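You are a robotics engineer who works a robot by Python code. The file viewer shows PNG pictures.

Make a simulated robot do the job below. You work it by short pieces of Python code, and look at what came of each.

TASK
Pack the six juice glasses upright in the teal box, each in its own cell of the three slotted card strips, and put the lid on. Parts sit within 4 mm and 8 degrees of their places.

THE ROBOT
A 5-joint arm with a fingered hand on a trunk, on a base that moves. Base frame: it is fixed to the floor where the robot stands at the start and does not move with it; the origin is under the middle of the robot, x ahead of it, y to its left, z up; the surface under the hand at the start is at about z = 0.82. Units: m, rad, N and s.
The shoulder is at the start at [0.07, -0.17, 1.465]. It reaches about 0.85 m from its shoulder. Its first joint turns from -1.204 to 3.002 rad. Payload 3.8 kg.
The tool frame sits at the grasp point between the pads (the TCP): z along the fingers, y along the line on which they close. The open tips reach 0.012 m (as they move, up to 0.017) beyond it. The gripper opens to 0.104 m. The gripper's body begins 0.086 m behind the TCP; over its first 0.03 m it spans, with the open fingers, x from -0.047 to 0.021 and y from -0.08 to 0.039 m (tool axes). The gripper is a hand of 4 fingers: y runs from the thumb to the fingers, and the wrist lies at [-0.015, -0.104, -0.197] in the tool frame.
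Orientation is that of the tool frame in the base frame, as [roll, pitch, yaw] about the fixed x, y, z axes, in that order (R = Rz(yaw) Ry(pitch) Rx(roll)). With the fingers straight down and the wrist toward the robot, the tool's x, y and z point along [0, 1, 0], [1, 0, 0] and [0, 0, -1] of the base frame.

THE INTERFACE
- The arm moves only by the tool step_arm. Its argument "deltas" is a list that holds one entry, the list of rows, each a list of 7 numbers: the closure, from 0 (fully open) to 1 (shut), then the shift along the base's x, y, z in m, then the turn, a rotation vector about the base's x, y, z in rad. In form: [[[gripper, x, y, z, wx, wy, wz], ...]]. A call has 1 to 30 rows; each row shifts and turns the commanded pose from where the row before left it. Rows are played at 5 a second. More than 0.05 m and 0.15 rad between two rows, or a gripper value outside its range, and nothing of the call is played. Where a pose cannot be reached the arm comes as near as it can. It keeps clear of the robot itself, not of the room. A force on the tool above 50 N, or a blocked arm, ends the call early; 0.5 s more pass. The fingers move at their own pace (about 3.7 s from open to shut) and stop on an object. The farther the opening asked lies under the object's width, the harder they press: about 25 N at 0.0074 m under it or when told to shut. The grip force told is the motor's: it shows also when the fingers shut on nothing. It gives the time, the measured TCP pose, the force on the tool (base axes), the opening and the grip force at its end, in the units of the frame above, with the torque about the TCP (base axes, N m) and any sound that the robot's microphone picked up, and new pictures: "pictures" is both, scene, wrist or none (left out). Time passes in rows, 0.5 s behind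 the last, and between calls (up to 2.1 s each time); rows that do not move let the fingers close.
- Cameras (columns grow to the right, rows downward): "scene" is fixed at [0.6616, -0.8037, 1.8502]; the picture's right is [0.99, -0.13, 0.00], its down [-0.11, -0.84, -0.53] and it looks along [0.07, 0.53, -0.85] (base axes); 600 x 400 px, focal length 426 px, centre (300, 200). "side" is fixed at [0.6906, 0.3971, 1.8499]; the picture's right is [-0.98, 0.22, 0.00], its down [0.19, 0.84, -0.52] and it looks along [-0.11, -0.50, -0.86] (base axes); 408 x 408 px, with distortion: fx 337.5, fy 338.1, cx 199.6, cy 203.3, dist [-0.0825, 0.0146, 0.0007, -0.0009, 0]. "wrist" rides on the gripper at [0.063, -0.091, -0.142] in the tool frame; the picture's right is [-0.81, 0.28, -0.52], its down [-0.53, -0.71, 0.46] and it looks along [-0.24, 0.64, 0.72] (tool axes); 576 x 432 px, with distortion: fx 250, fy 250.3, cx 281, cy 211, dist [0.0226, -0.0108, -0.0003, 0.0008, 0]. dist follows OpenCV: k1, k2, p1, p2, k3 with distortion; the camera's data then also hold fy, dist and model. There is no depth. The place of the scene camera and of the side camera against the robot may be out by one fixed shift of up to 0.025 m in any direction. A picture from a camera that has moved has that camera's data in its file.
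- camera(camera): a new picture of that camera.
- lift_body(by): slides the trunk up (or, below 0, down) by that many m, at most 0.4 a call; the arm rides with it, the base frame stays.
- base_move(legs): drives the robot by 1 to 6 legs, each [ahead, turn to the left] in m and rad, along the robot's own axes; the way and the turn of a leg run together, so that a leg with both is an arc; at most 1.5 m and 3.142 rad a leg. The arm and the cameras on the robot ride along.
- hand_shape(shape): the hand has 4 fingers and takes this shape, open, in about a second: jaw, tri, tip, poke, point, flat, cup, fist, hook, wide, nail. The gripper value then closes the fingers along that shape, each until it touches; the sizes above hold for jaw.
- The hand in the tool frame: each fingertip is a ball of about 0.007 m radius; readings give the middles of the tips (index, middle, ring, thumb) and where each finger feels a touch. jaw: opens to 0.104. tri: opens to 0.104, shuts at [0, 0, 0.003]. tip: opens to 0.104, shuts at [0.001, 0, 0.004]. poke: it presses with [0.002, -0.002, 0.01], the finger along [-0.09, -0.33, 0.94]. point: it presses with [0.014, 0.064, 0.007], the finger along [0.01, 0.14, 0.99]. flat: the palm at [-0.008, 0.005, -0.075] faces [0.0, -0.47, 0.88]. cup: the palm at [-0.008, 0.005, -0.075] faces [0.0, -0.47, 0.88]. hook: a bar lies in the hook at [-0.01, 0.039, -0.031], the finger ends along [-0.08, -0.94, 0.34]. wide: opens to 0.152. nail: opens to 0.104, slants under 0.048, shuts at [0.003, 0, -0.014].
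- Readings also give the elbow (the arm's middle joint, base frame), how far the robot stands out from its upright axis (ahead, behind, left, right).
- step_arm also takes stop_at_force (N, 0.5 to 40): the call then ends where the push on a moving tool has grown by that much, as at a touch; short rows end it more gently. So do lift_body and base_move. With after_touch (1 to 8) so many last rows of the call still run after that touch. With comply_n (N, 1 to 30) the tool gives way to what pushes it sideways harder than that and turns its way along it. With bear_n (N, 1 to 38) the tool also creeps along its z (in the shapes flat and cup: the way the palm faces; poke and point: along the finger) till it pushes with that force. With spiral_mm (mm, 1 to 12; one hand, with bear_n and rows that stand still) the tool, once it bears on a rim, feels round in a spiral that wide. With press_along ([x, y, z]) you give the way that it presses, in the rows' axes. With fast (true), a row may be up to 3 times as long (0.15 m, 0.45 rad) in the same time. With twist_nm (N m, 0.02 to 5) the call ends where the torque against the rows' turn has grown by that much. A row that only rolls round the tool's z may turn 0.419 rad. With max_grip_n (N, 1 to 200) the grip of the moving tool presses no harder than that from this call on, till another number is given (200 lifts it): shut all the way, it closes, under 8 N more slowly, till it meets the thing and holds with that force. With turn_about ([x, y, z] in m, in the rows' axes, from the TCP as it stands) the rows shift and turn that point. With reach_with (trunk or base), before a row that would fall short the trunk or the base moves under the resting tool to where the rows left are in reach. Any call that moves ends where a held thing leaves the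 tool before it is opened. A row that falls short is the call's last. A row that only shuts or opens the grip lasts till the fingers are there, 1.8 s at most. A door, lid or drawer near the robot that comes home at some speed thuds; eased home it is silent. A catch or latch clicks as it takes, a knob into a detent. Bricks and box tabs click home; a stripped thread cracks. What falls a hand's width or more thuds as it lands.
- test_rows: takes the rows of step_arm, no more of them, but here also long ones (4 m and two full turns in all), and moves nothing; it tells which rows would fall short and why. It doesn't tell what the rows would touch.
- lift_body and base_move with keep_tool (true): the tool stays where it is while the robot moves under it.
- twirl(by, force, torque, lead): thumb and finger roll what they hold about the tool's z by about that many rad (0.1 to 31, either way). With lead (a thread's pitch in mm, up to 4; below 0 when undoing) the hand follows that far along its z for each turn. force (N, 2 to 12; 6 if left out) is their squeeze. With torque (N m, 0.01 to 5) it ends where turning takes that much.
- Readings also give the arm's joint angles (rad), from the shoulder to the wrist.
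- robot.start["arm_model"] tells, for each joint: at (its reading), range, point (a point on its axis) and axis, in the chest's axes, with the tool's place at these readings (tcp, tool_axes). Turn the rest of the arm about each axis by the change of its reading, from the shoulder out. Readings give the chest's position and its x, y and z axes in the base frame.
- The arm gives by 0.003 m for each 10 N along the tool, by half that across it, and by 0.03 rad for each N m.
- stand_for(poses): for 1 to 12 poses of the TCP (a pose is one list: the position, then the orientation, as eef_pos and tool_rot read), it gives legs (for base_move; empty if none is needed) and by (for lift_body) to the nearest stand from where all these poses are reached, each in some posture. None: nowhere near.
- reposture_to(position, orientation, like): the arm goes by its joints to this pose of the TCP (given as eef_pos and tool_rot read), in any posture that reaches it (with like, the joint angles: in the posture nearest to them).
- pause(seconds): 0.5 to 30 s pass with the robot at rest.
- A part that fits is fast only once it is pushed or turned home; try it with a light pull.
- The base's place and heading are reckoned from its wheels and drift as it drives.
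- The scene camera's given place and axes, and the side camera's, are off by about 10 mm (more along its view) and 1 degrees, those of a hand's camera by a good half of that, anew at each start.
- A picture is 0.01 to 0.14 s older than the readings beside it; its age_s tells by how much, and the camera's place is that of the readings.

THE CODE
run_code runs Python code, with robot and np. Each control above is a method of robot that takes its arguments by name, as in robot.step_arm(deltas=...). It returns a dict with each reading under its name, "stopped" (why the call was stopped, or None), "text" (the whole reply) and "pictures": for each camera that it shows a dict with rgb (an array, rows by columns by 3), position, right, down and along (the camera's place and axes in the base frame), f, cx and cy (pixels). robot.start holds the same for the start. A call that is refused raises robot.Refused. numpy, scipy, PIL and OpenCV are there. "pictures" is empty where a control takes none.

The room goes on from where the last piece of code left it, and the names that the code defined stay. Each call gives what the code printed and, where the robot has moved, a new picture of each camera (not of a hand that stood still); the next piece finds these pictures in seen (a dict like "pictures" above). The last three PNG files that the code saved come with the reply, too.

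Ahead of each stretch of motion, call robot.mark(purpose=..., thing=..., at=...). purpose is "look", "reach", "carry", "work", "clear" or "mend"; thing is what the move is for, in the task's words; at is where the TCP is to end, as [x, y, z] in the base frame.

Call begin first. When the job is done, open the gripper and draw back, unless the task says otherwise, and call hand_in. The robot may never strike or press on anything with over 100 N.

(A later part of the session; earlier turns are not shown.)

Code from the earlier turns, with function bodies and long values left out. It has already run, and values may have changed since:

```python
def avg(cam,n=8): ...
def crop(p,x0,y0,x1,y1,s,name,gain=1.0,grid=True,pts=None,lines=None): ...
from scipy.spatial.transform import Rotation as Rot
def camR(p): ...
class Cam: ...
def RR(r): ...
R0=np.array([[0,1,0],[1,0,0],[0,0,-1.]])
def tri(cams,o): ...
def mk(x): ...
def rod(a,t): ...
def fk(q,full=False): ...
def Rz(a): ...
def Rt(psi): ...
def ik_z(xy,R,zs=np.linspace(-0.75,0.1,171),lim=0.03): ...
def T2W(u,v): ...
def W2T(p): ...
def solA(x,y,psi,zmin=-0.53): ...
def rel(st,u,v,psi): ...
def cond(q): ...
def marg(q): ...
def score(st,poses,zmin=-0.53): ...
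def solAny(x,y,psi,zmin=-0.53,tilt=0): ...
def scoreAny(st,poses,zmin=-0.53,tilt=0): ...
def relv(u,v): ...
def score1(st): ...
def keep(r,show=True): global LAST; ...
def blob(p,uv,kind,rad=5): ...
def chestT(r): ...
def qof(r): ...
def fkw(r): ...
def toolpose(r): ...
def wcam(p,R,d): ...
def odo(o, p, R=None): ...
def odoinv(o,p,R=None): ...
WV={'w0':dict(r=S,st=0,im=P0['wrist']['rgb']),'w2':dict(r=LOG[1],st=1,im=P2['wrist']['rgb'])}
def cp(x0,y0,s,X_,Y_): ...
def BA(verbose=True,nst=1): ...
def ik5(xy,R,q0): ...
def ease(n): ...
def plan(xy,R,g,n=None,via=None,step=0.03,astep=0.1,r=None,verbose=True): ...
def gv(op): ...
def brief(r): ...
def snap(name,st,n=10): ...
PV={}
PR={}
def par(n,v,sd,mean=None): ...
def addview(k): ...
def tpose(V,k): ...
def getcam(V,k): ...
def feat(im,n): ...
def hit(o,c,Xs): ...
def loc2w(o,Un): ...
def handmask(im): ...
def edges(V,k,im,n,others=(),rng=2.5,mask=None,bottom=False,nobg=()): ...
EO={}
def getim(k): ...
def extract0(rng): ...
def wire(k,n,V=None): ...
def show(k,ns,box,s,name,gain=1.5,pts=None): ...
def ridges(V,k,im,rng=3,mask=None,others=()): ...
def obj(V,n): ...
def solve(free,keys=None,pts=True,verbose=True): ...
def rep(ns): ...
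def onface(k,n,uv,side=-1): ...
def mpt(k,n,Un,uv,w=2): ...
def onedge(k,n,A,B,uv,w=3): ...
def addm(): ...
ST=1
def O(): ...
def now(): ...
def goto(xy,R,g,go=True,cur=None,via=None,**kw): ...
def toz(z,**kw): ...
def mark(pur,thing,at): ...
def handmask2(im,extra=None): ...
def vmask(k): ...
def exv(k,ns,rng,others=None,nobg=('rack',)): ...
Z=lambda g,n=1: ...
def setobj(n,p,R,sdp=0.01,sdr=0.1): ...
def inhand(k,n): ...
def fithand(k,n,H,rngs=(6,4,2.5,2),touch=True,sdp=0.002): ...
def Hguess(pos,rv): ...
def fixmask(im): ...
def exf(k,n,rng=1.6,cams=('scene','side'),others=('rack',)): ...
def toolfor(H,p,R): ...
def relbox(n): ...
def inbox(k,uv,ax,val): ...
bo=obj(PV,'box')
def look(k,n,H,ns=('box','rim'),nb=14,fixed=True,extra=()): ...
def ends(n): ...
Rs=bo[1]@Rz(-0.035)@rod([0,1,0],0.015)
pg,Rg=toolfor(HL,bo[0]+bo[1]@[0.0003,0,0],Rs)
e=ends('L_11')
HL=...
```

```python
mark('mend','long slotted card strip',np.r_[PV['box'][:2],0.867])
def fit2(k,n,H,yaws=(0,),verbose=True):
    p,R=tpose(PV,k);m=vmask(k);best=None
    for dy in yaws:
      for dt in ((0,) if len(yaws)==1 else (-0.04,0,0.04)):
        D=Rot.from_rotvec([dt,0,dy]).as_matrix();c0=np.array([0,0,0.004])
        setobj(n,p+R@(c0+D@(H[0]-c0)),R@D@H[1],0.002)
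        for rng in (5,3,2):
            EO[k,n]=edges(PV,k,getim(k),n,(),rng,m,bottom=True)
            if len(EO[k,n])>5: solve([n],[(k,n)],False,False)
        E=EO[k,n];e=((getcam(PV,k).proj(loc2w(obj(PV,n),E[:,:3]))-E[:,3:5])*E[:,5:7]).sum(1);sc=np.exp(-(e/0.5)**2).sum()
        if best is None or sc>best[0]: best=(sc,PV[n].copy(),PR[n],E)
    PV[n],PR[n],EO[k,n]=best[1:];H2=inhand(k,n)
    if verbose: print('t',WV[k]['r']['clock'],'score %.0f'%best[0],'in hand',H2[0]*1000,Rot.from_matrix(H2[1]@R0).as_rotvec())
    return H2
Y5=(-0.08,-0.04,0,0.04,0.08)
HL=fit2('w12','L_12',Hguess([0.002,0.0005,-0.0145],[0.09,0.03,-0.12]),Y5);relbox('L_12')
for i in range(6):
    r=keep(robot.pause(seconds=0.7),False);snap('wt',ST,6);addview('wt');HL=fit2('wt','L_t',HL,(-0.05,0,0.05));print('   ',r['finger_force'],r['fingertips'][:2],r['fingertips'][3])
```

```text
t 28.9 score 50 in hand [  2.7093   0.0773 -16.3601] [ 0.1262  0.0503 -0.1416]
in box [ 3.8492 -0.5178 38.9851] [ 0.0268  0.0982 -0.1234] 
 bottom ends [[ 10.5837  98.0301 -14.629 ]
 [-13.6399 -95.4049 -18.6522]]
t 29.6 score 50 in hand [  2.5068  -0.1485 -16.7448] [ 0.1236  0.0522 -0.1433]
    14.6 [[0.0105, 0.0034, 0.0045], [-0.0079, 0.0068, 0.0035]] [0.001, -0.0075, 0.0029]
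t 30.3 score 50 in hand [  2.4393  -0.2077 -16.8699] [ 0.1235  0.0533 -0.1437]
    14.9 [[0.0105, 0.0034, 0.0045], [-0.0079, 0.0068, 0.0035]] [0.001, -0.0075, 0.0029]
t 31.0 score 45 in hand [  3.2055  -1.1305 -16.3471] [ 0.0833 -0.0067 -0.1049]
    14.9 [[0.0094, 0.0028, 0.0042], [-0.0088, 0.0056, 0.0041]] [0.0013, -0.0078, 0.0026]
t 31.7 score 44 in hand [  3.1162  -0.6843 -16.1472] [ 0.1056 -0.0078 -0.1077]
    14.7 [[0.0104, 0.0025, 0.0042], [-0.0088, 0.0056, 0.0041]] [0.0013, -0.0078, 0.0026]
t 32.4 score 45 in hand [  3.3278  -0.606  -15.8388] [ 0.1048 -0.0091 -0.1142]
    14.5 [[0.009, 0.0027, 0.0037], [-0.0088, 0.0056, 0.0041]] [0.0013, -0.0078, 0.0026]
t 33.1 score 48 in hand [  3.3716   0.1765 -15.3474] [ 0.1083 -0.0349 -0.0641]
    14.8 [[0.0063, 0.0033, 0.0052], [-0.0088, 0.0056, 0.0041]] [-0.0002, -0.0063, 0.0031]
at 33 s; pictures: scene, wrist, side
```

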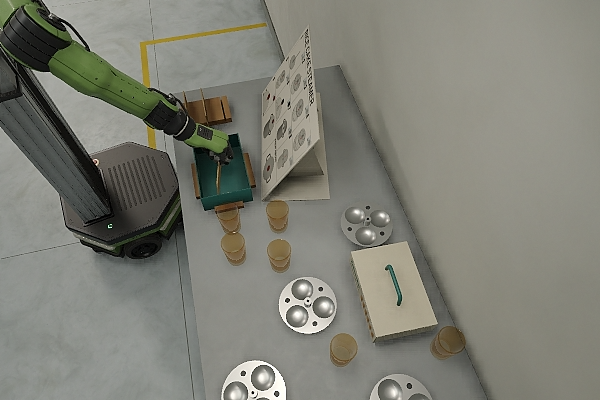

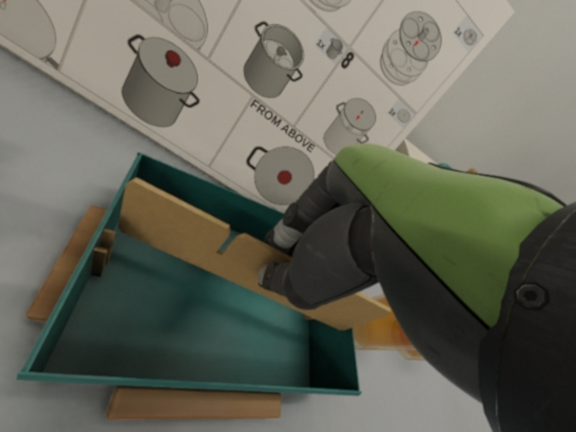

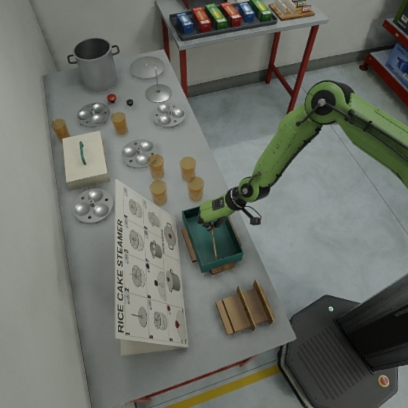

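```python
brief(robot.step_arm(deltas=Z(1.0),max_grip_n=6))
def watch(n,dt=0.8):
    global HL
    for i in range(n):
        r=LAST if i==0 else keep(robot.pause(seconds=dt),False);snap('wt',ST,6);addview('wt');HL=fit2('wt','L_t',HL,(-0.05,0,0.05));print('   ',r['finger_force'],r['fingertips'][:2],r['fingertips'][3])
watch(6)
relbox('L_t')
```

```text
{'stopped': None, 'clock': 33.8, 'eef_pos': [0.5591, -0.0709, 0.9055], 'tool_rot': [3.113, 0.034, 1.424], 'force': [0.5, 0.5, 1.2], 'mean force': [0.19, 0.38, 0.13], 'wrist_torque': [-0.02, -0.03, -0.03], 'opening': 0.0, 'finger_force': 7.5, 'fingertips': [[0.0092, 0.0044, 0.0049], [-0.0084, 0.0066, 0.0045], [-0.0247, -0.0035, -0.0665], [0.0002, -0.0079, 0.003]], 'touch': [[0.009, -0.0012, 0.0044], [-0.0103, 0.0021, 0.0038], None, [0.0012, -0.0024, 0.0032]], 'joint angles': [-1.007, 1.728, 0.0, 1.628, 0.0, -0.363, 2.079], "joints allow a turn about the tool's z of": [0.0, -0.175], 'trunk travel left (down, up)': [-0.789, 0.151], 'chest position': [0.0213, 0.3456, 1.3354]}
t 33.8 score 44 in hand [  2.5018  -0.3569 -16.0378] [ 0.1046  0.0216 -0.1537]
    7.5 [[0.0092, 0.0044, 0.0049], [-0.0084, 0.0066, 0.0045]] [0.0002, -0.0079, 0.003]
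t 34.6 score 46 in hand [  2.1597  -0.9654 -15.7171] [ 0.0861  0.023  -0.146 ]
    6.0 [[0.0092, 0.0044, 0.0049], [-0.0091, 0.0079, 0.0038]] [0.0002, -0.0079, 0.003]
t 35.4 score 45 in hand [  2.1631  -1.0174 -15.7099] [ 0.0813  0.0222 -0.1441]
    6.5 [[0.0092, 0.0044, 0.0049], [-0.0091, 0.0079, 0.0038]] [0.0002, -0.0079, 0.003]
t 36.2 score 44 in hand [  2.0577  -1.1236 -15.9591] [ 0.0876  0.0262 -0.1513]
    6.2 [[0.0092, 0.0044, 0.0049], [-0.0091, 0.0079, 0.0038]] [0.0001, -0.0086, 0.0034]
t 37.0 score 44 in hand [  2.0111  -1.2248 -16.0549] [ 0.0885  0.0266 -0.1523]
    5.9 [[0.0096, 0.0041, 0.0039], [-0.0091, 0.0079, 0.0038]] [0.0001, -0.0086, 0.0034]
t 37.8 score 45 in hand [  1.8779  -1.3542 -16.3191] [ 0.0874  0.0282 -0.1534]
    6.3 [[0.0096, 0.0041, 0.0039], [-0.0091, 0.0079, 0.0038]] [0.0001, -0.0086, 0.0034]
in box [ 1.001  -0.3976 39.2374] [ 0.0005  0.0625 -0.1109] 
 bottom ends [[  8.3052  96.721  -16.8529]
 [-13.2725 -97.0679 -16.2839]]
at 38 s; pictures: scene, wrist, side
```

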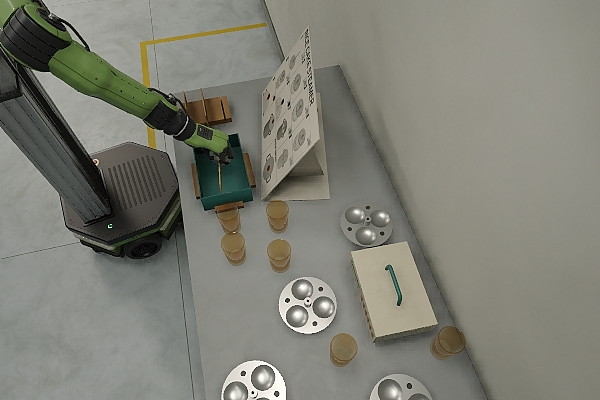

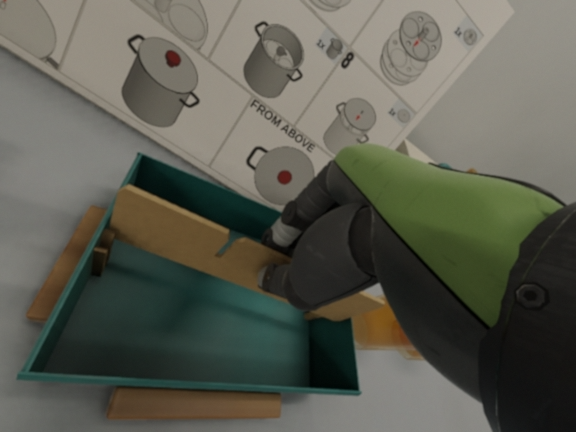

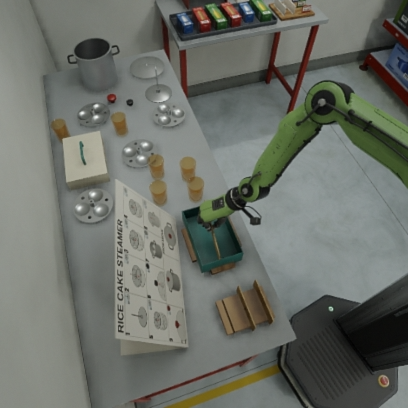

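```python
for kk in [kk for kk in EO if kk[0]=='wt']: del EO[kk]
def look(k,n,H,ns=('box','rim'),nb=12,fixed=True,extra=(),yaws=(-0.05,0,0.05)):
    snap(k,ST,nb);addview(k);fit2(k,n,H,yaws)
    for rng in (3,2):
        exv(k,list(ns),rng,others=[a for a in ns if a!='rim']+[n],nobg=())
        if fixed: exf(k,n,others=())
        solve([n,'e'+k]+list(extra),[kk for kk in EO if kk[0].split(':')[-1]==k],False,rng==2)
    relbox(n);return inhand(k,n)
brief(robot.lift_body(by=0.019))
HL=look('w13','L_13',HL)
pg,Rg=toolfor(HL,bo[0],bo[1])
goto(pg,Rg,1.0,cur=tpose(PV,'w13'))
HL=look('w14','L_14',HL)
e=ends('L_14')
show('w14',['L_14','box'],(60,140,420,400),4,'a.png')
if np.abs(e[:,0]).max()<2.3 and abs(e[:,1].mean())<1.8:
    brief(robot.lift_body(by=-0.02,stop_at_force=3))
    HL=look('w15','L_15',HL)
    crop(WV['w15']['im'],60,160,420,380,4,'b.png',1.6)
```

```text
{'stopped': None, 'clock': 38.7, 'eef_pos': [0.5574, -0.0718, 0.9241], 'tool_rot': [3.118, 0.033, 1.422], 'force': [0.3, -1.2, -0.6], 'wrist_torque': [-0.02, 0.02, -0.03], 'opening': 0.0, 'finger_force': 6.0, 'fingertips': [[0.0096, 0.0041, 0.0039], [-0.0091, 0.0079, 0.0038], [-0.0247, -0.0035, -0.0665], [0.0001, -0.0086, 0.0034]], 'touch': [[0.0075, -0.0012, 0.0035], [-0.0096, 0.0026, 0.0046], None, [0.0013, -0.0032, 0.0026]], 'joint angles': [-1.012, 1.733, 0.0, 1.628, 0.0, -0.361, 2.086], 'trunk travel left (down, up)': [-0.808, 0.132], 'chest position': [0.0205, 0.3451, 1.3566]}
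t 38.7 score 45 in hand [  1.4492  -1.7899 -17.1249] [ 0.084   0.0306 -0.1549]
w13/L_13 n56 -0.10/0.14; w13/box n47 -0.12/0.22; scene:w13/L_13 n5 -0.16/0.16; side:w13/L_13 n11 -0.32/0.32; cost 20.596408725571646
in box [ 0.5287 -1.4505 58.5453] [ 0.003   0.0643 -0.1114] 
 bottom ends [[  7.7932  95.8059   2.6891]
 [-13.8876 -97.9723   2.8028]]
n 2 z [0.927 0.927] q [-0.8692  1.5611  1.6163 -0.2892  1.8049] marg 0.216 cond 0.245
{'stopped': None, 'clock': 39.7, 'eef_pos': [0.5583, -0.0686, 0.9258], 'tool_rot': [3.054, 0.029, 1.536], 'force': [-0.4, 0.4, 0.7], 'wrist_torque': [0.01, -0.01, -0.01], 'opening': 0.0, 'finger_force': 5.9, 'fingertips': [[0.009, 0.0043, 0.0049], [-0.0091, 0.0079, 0.0038], [-0.0247, -0.0035, -0.0665], [0.0001, -0.008, 0.0037]], 'touch': [[0.0084, -0.0005, 0.0041], [-0.01, 0.0021, 0.0039], None, [0.0008, -0.0036, 0.0039]], 'joint angles': [-0.869, 1.562, 0.0, 1.62, 0.0, -0.295, 1.801], "joints allow a turn about the tool's z of": [0.0, -0.175], 'trunk travel left (down, up)': [-0.808, 0.132], 'chest position': [0.0212, 0.3456, 1.3555]}
err [-0.6284  1.537 ] [-0.006  -0.0002  0.0031] z 0.9259243282347457
t 39.7 score 54 in hand [  2.4314  -0.5365 -14.3297] [ 0.0841  0.0214 -0.149 ]
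w14/L_14 n68 -0.04/0.07; w14/box n54 -0.14/0.25; w14/rim n25 0.07/0.09; scene:w14/L_14 n5 -0.37/0.37; side:w14/L_14 n11 -0.08/0.09; cost 26.438437616331225
in box [ 0.8972  1.3364 58.4019] [-0.0115 -0.0027 -0.0009] 
 bottom ends [[  1.134   98.1824   1.373 ]
 [  0.9637 -96.7921   3.6088]]
{'stopped': None, 'clock': 41.6, 'eef_pos': [0.5582, -0.0692, 0.9063], 'tool_rot': [3.054, 0.029, 1.536], 'force': [-0.5, -0.7, 0.4], 'wrist_torque': [0.02, -0.02, -0.01], 'opening': 0.0, 'finger_force': 6.1, 'fingertips': [[0.009, 0.0043, 0.0049], [-0.0091, 0.0079, 0.0038], [-0.0247, -0.0035, -0.0665], [0.0001, -0.008, 0.0037]], 'touch': [[0.0073, -0.001, 0.004], [-0.0106, 0.0026, 0.0042], None, [0.0015, -0.0034, 0.0045]], 'joint angles': [-0.869, 1.566, 0.0, 1.62, 0.0, -0.297, 1.805], 'trunk travel left (down, up)': [-0.788, 0.152], 'chest position': [0.0214, 0.3453, 1.3358]}
t 41.6 score 49 in hand [  2.3964  -0.3559 -14.586 ] [ 0.1002  0.0215 -0.156 ]
w15/L_15 n64 -0.03/0.13; w15/box n58 -0.18/0.30; w15/rim n25 0.07/0.09; scene:w15/L_15 n2 -0.66/0.66; side:w15/L_15 n11 -0.16/0.16; cost 30.467841728706787
in box [ 1.3503  0.9563 38.6212] [-0.0108  0.0123  0.0055] 
 bottom ends [[  0.1213  97.8374 -18.3352]
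 [  1.2059 -97.1356 -16.2374]]
at 42 s; pictures: scene, wrist, side, a.png, b.png
```

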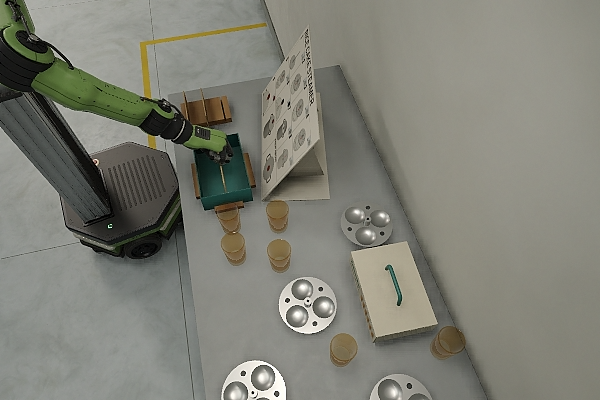

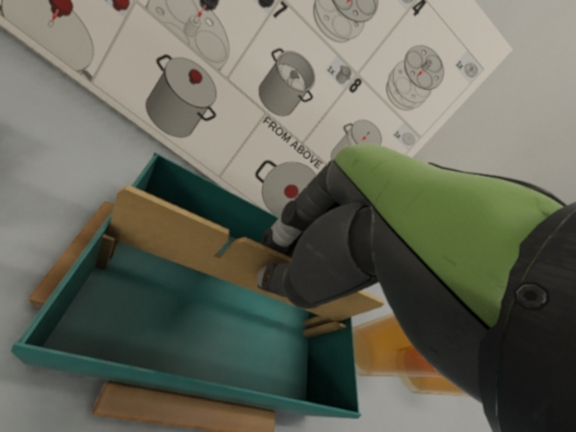

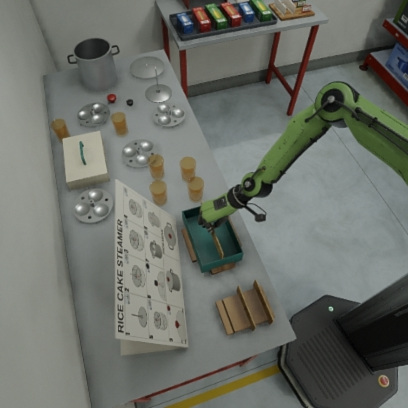

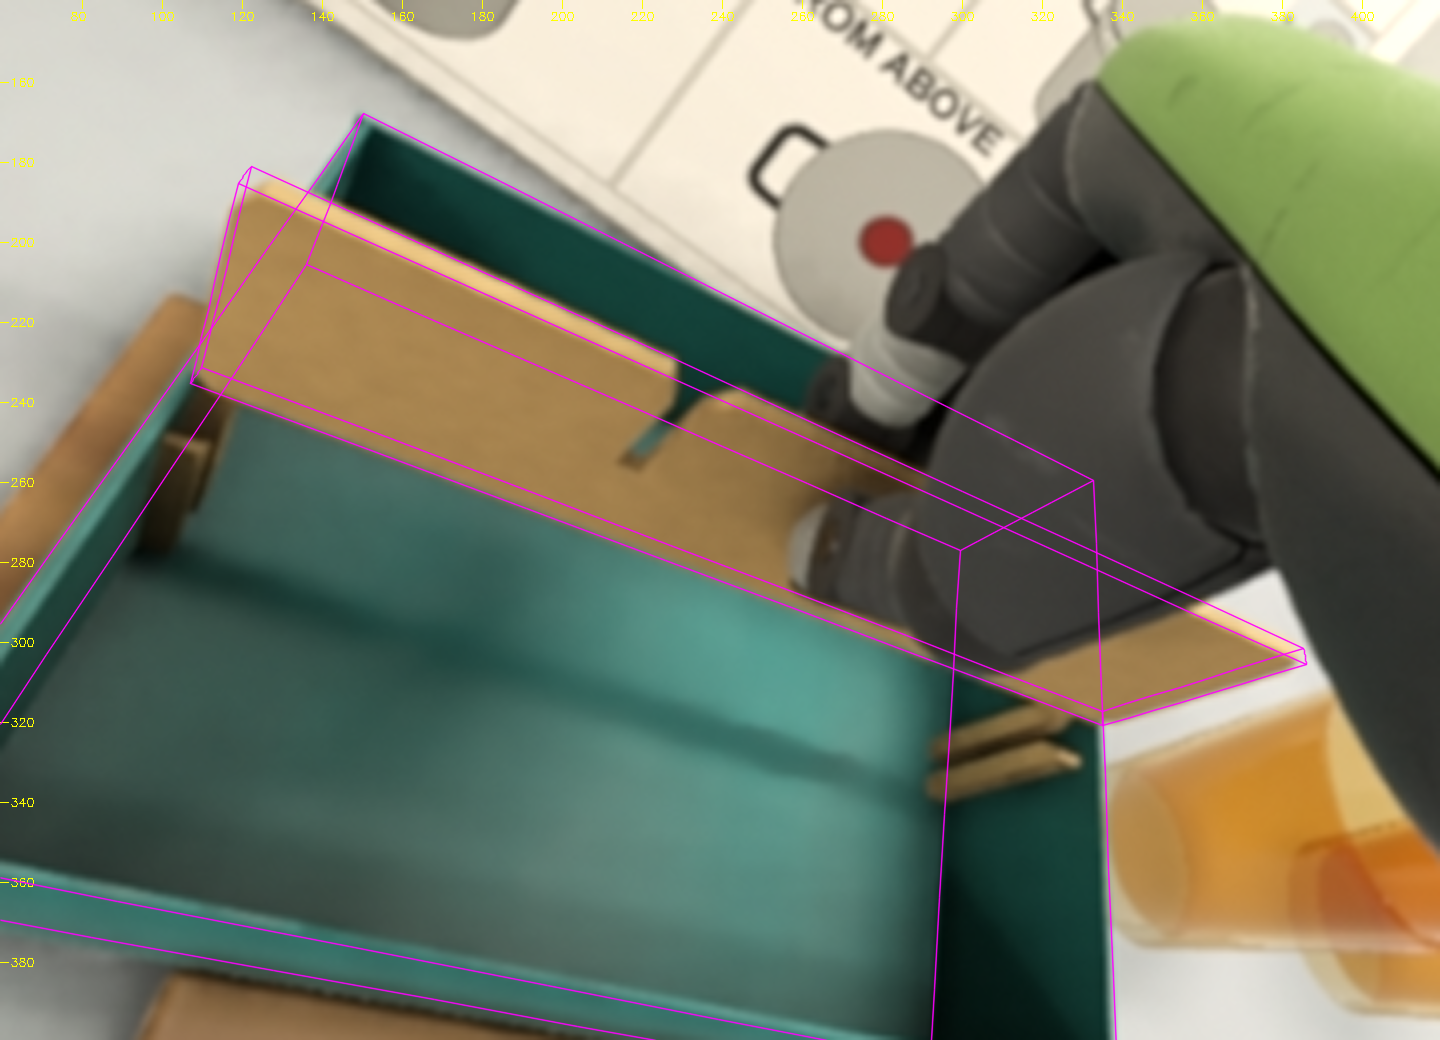

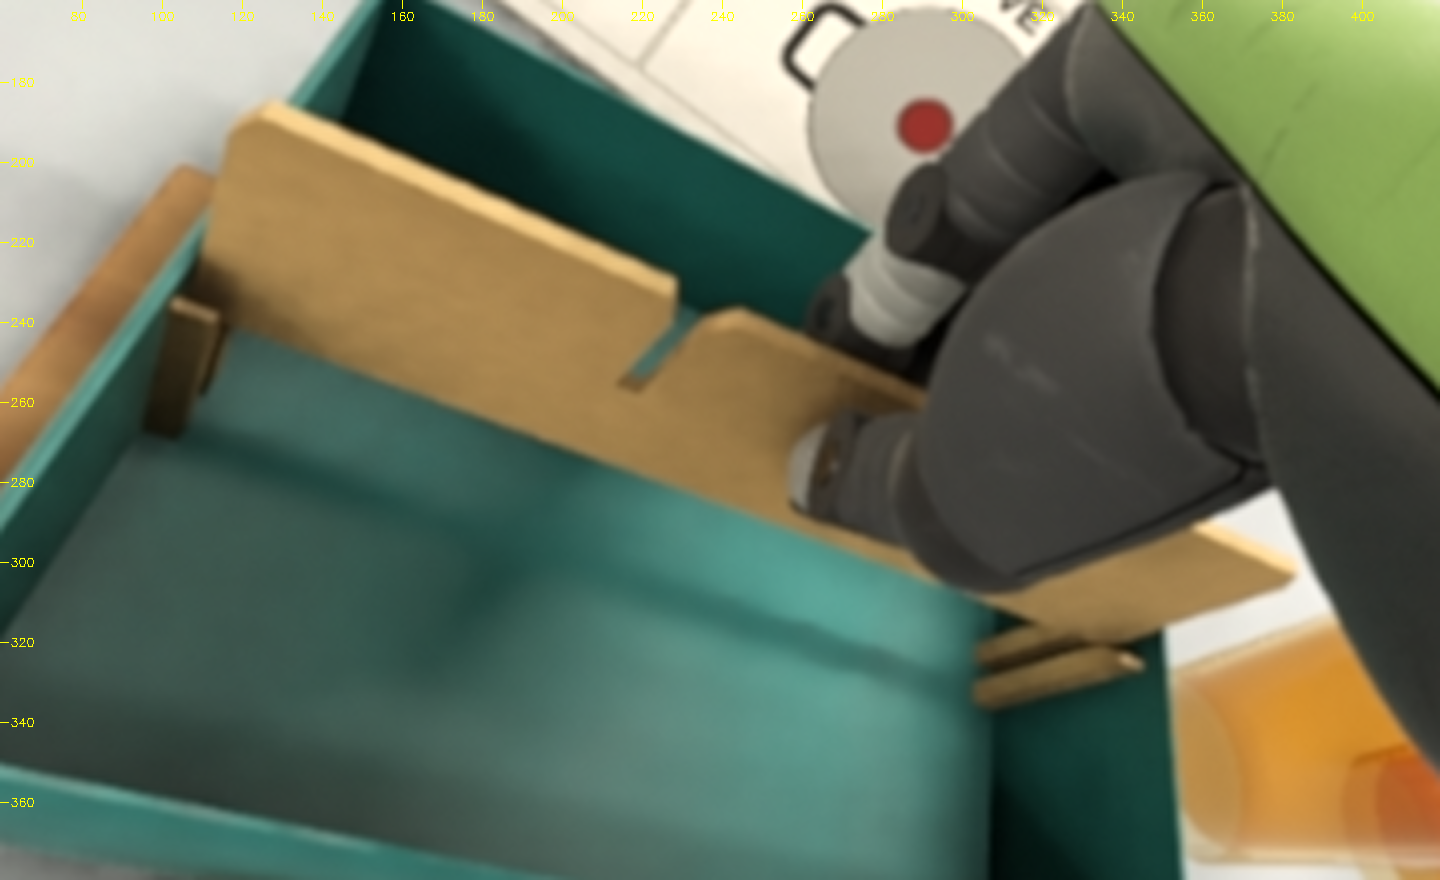

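```python
mark('carry','long slotted card strip',np.r_[PV['box'][:2],0.865])
brief(robot.lift_body(by=-0.0425,stop_at_force=3))
HL=look('w16','L_16',HL,fixed=False)
crop(WV['w16']['im'],20,120,440,432,3,'b.png',1.6)
```

```text
{'stopped': 'the force on the tool changed by as much as was asked; the commanded pose is now the measured one', 'clock': 45.1, 'eef_pos': [0.5586, -0.0696, 0.8638], 'tool_rot': [3.053, 0.03, 1.532], 'force': [-1.5, -0.1, 2.1], 'wrist_torque': [0.0, 0.04, 0.02], 'opening': 0.0, 'finger_force': 6.3, 'fingertips': [[0.0089, 0.0038, 0.0034], [-0.0091, 0.0079, 0.0038], [-0.0247, -0.0035, -0.0665], [0.0003, -0.009, 0.0037]], 'touch': [[0.0083, -0.0003, 0.0038], [-0.009, 0.002, 0.0047], None, [0.0005, -0.0033, 0.0044]], 'joint angles': [-0.871, 1.569, 0.0, 1.618, 0.0, -0.293, 1.808], 'trunk travel left (down, up)': [-0.745, 0.195], 'chest position': [0.0218, 0.3452, 1.2927]}
t 45.1 score 50 in hand [  4.351   -1.6576 -15.9484] [ 0.0811  0.0366 -0.1529]
w16/L_16 n55 -0.05/0.11; w16/box n68 -0.07/0.16; w16/rim n1 2.15/2.15; cost 11.485612819723153
in box [ 1.3957  2.8744 -2.156 ] [-0.0008 -0.0047  0.0014] 
 bottom ends [[  1.5214 100.3216 -58.1518]
 [  1.7992 -94.6654 -57.9889]]
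at 45 s; pictures: scene, wrist, side, b.png
```

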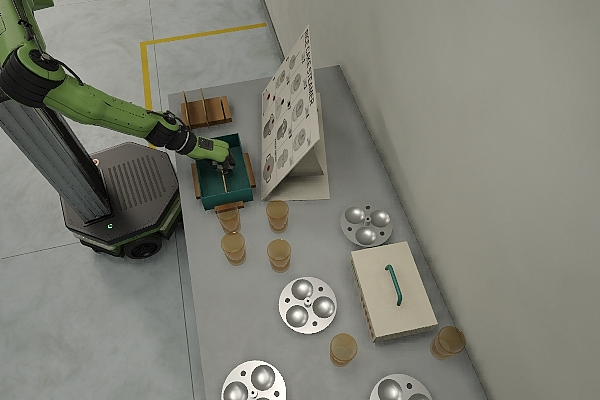

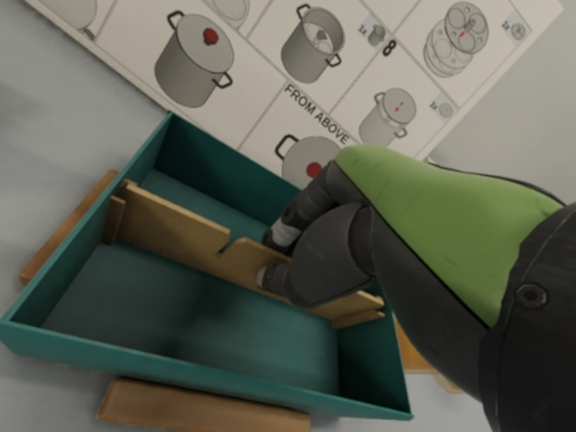

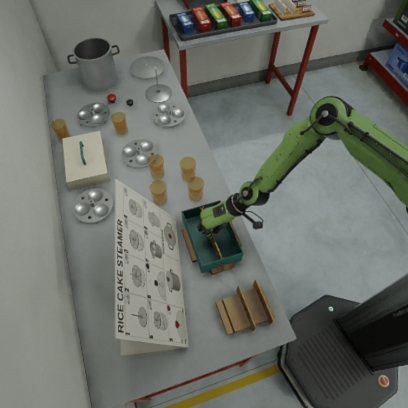

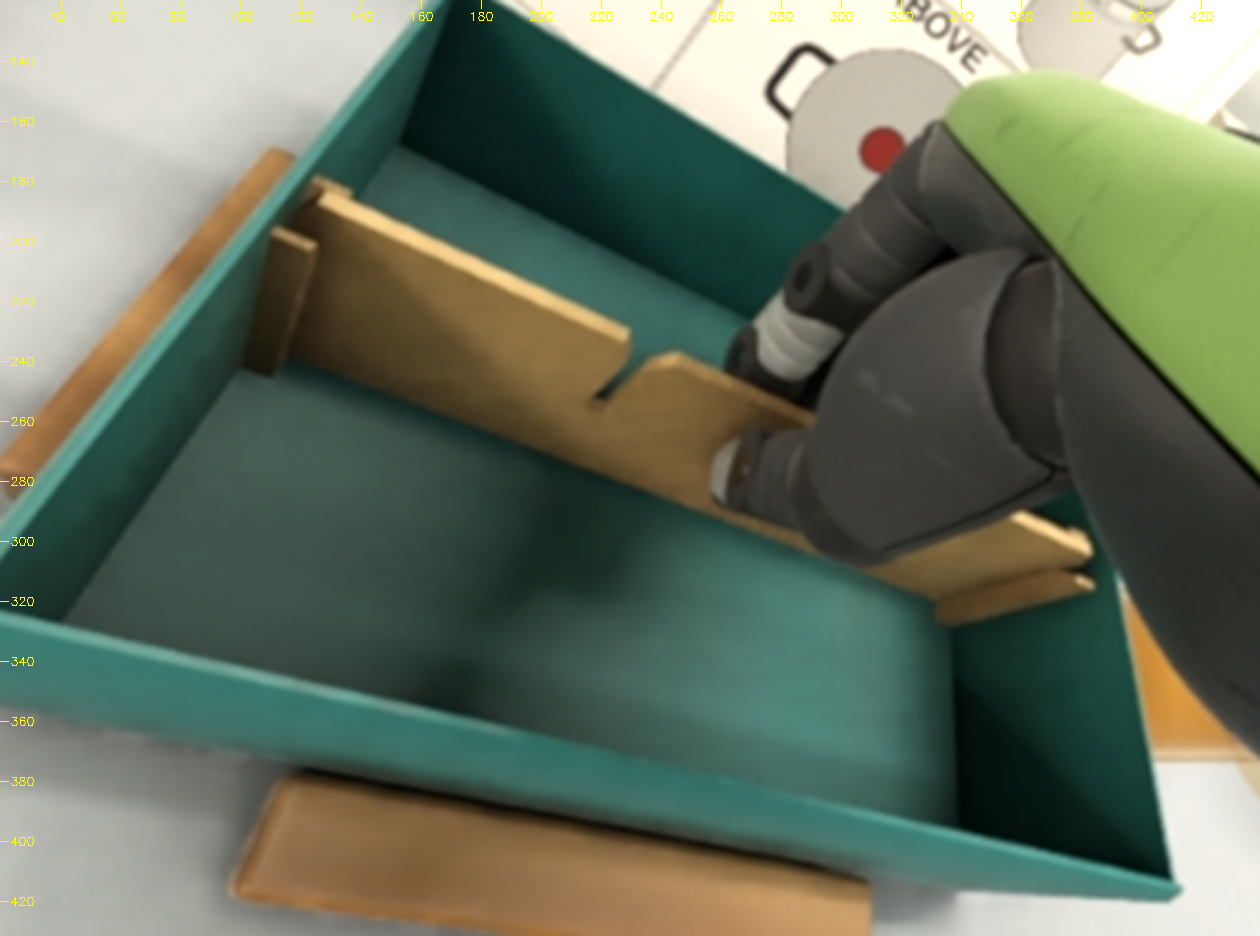

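```python
mark('clear','long slotted card strip',np.r_[now()[0][:2],0.91])
brief(robot.step_arm(deltas=Z(gv(0.022))))
toz(0.908)
snap('w17',1,16);addview('w17')
par('L_b',np.r_[bo[0]+[0,0,-0.0025],PV['box'][3],0,0],[0.002,0.002,0.002,0.02,0.002,0.03])
for kk in [kk for kk in EO if kk[1] in('L_9','L_10','L_11','L_12','L_13','L_16','L_15')]: del EO[kk]
EO.pop(('w16','rim'))
for n in ('L_9','L_10','L_11','L_12','L_13','L_16','L_15','L_t','ewt'): PR.pop(n,None)
for rng in (3,2):
    exv('w17',['box','rim'],rng,others=['box']);exv('w17',['L_b'],rng,others=['L_b'],nobg=())
    sd=solve(list(PR),verbose=False)
rep(['wr','odo1','box','boxS','sS','M','N','bias']);relbox('L_b');bo=obj(PV,'box')
def chk(p,R,q0=None):
    c,Rc=odo(O(),*chestT(LAST));a=Rc.T@(p-c)
    return [(round(z,3),np.round(q,2),round(marg(q),3),round(cond(q),3)) for z,q in ik_z(a[:2],Rc.T@R,lim=0)]
for off in (0.024,-0.024):
    for n in 'MN':
        o=obj(PV,n);print('pick',n,off,chk(o[0]+o[1]@[0,off,0],Rt(PV[n][3]-0.03)))
    for v in(-0.0335,0.0335):
        for rv in ([0,0,0],[0.08,0,-0.1]):
            print('place',off,v,rv,chk(*toolfor(Hguess([-off,0,-0.014],rv),bo[0]+bo[1]@[0,v,0],bo[1]@Rz(np.pi/2))))
show('w17',['L_b','box'],(0,130,400,432),3,'a.png')
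```

```text
{'stopped': None, 'clock': 46.5, 'eef_pos': [0.5588, -0.0697, 0.8633], 'tool_rot': [3.053, 0.03, 1.532], 'force': [0.5, 0.2, -0.1], 'mean force': [-0.29, 0.11, 0.82], 'wrist_torque': [-0.01, 0.0, -0.01], 'opening': 0.0224, 'finger_force': 0.2, 'fingertips': [[0.0094, 0.0188, 0.004], [-0.0089, 0.0181, 0.0046], [-0.0251, -0.0073, -0.0564], [0.0006, -0.0188, 0.0036]], 'joint angles': [-0.871, 1.567, 0.0, 1.618, 0.0, -0.295, 1.806], "joints allow a turn about the tool's z of": [0.0, -0.175], 'trunk travel left (down, up)': [-0.745, 0.195], 'chest position': [0.0223, 0.345, 1.2927]}
{'stopped': None, 'clock': 47.7, 'eef_pos': [0.5587, -0.0691, 0.9083], 'tool_rot': [3.055, 0.029, 1.532], 'force': [-0.3, -0.4, 1.2], 'wrist_torque': [0.04, 0.0, 0.01], 'opening': 0.0223, 'finger_force': 0.1, 'fingertips': [[0.0094, 0.0181, 0.0039], [-0.0089, 0.0181, 0.0046], [-0.0251, -0.0073, -0.0564], [0.0006, -0.0188, 0.0036]], 'joint angles': [-0.871, 1.564, 0.0, 1.618, 0.0, -0.293, 1.803], 'trunk travel left (down, up)': [-0.79, 0.15], 'chest position': [0.0213, 0.3449, 1.3367]}
wr [-0.002   0.0063 -0.0015  0.0016  0.0106 -0.0031] [0.0005 0.0006 0.0007 0.0013 0.0013 0.0011]
odo1 [ 0.0085 -0.0117 -0.0011] [0.0007 0.0007 0.0019]
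box [ 0.5626 -0.078   0.8826  0.1127] [0.0008 0.0007 0.0007 0.0024]
boxS [0.1322 0.199  0.0602] [0.0003 0.0004 0.003 ]
sS [0.0032 0.1946 0.1259 0.0558] [0.0001 0.0006 0.001  0.0004]
M [ 0.5189  0.1732  0.8819  0.1138 -0.0002 -0.0098] [0.001  0.0009 0.0012 0.0025 0.0019 0.0031]
N [ 0.4647  0.1669  0.8814  0.1143 -0.0004 -0.0008] [0.001  0.0009 0.0034 0.0039 0.002  0.0047]
bias [ 1.0224  0.7408 -0.0052] [0.1228 0.0927 0.1368]
in box [ 1.383   1.0173 -2.5798] [ 0.     -0.0059  0.0019] 
 bottom ends [[  1.524   98.3365 -58.4202]
 [  1.9019 -96.297  -58.4264]]
pick M 0.024 [(np.float64(-0.376), array([-1.14,  2.56,  2.27, -0.94,  2.75]), np.float64(0.002), np.float64(0.158))]
pick N 0.024 [(np.float64(-0.692), array([-0.21,  0.2 ,  1.26, -0.43,  0.32]), np.float64(0.598), np.float64(0.016)), (np.float64(-0.351), array([-1.09,  2.42,  2.48, -1.11,  2.61]), np.float64(0.031), np.float64(0.143))]
place 0.024 -0.0335 [0, 0, 0] [(np.float64(-0.301), array([-1.13,  1.95,  0.81,  1.46,  0.72]), np.float64(0.023), np.float64(0.244))]
place 0.024 -0.0335 [0.08, 0, -0.1] [(np.float64(-0.276), array([-1.03,  1.91,  0.8 ,  1.51,  0.82]), np.float64(0.119), np.float64(0.232))]
place 0.024 0.0335 [0, 0, 0] [(np.float64(-0.355), array([-1.11,  1.97,  1.12,  1.15,  0.74]), np.float64(0.041), np.float64(0.336))]
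place 0.024 0.0335 [0.08, 0, -0.1] [(np.float64(-0.338), array([-1.03,  1.91,  1.12,  1.19,  0.83]), np.float64(0.121), np.float64(0.334))]
pick M -0.024 [(np.float64(-0.372), array([-1.05,  2.26,  2.24, -0.84,  2.44]), np.float64(0.107), np.float64(0.197))]
pick N -0.024 [(np.float64(-0.366), array([-1.  ,  2.01,  2.4 , -0.98,  2.19]), np.float64(0.111), np.float64(0.158))]
place -0.024 -0.0335 [0, 0, 0] []
place -0.024 -0.0335 [0.08, 0, -0.1] []
place -0.024 0.0335 [0, 0, 0] [(np.float64(-0.282), array([-1.03,  2.06,  0.98,  1.32,  0.86]), np.float64(0.127), np.float64(0.261))]
place -0.024 0.0335 [0.08, 0, -0.1] [(np.float64(-0.253), array([-0.93,  2.01,  0.97,  1.38,  0.96]), np.float64(0.222), np.float64(0.24))]
at 48 s; pictures: scene, wrist, side, a.png
```

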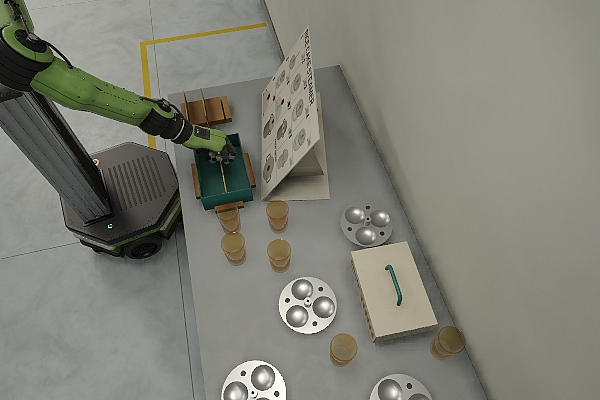

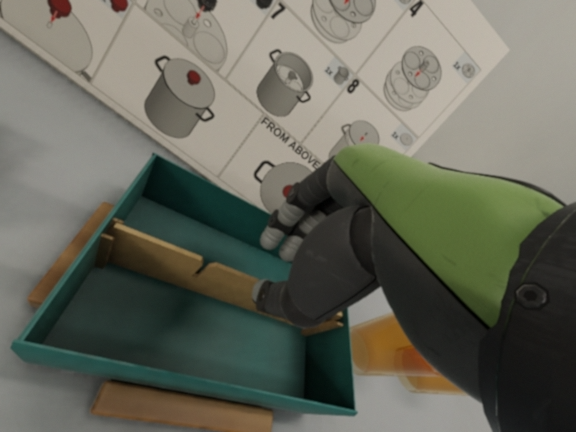

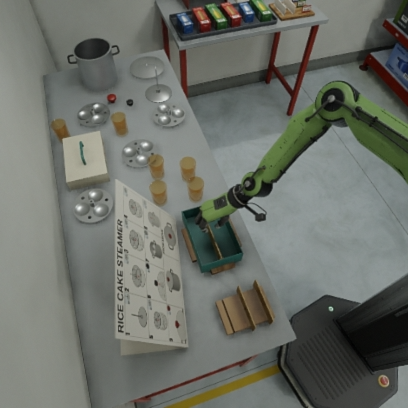

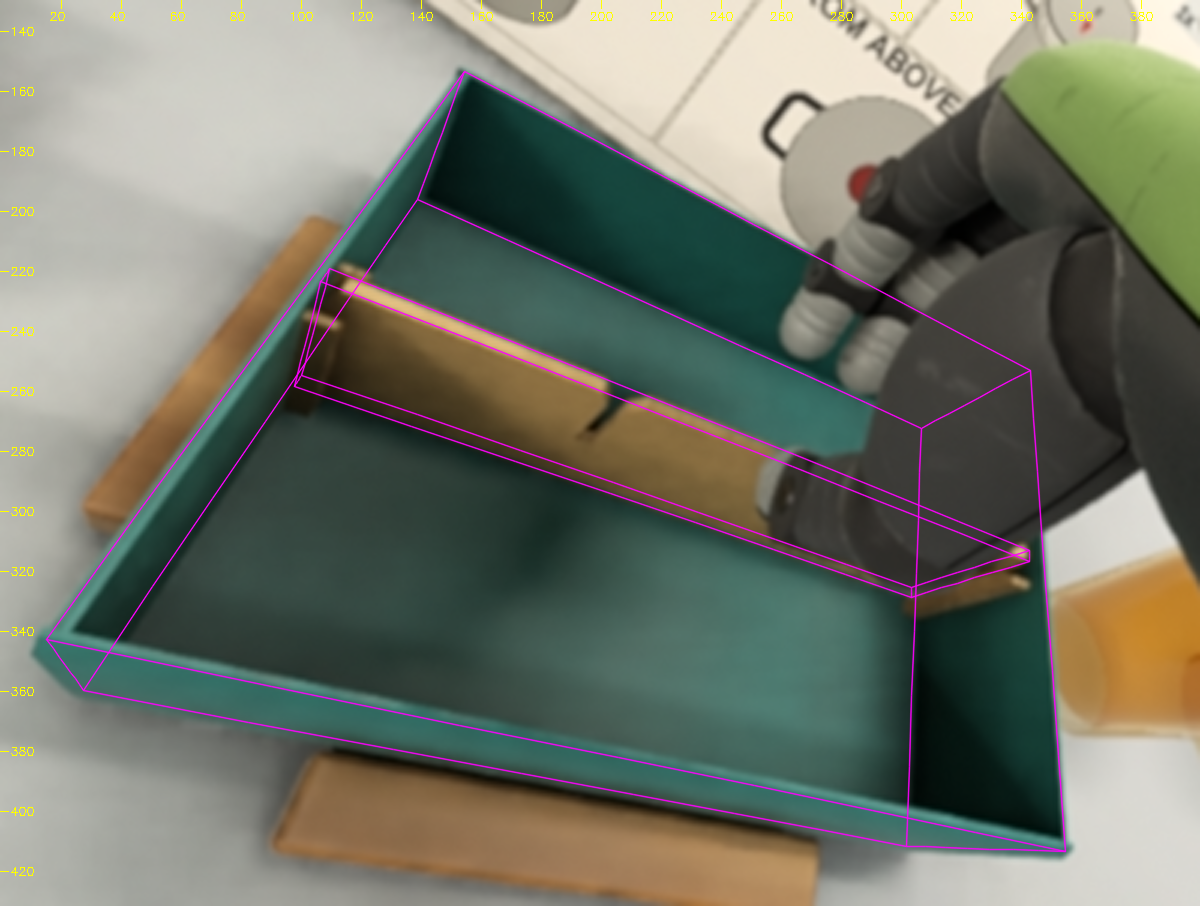

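```python
crop(WV['w17']['im'],0,290,100,380,12,'a.png',2.2)
crop(WV['w16']['im'],320,370,420,432,12,'b.png',2.0)
crop(WV['w16']['im'],125,100,215,190,12,'c.png',2.0)
```

```text
at 48 s; pictures: a.png, b.png, c.png
```

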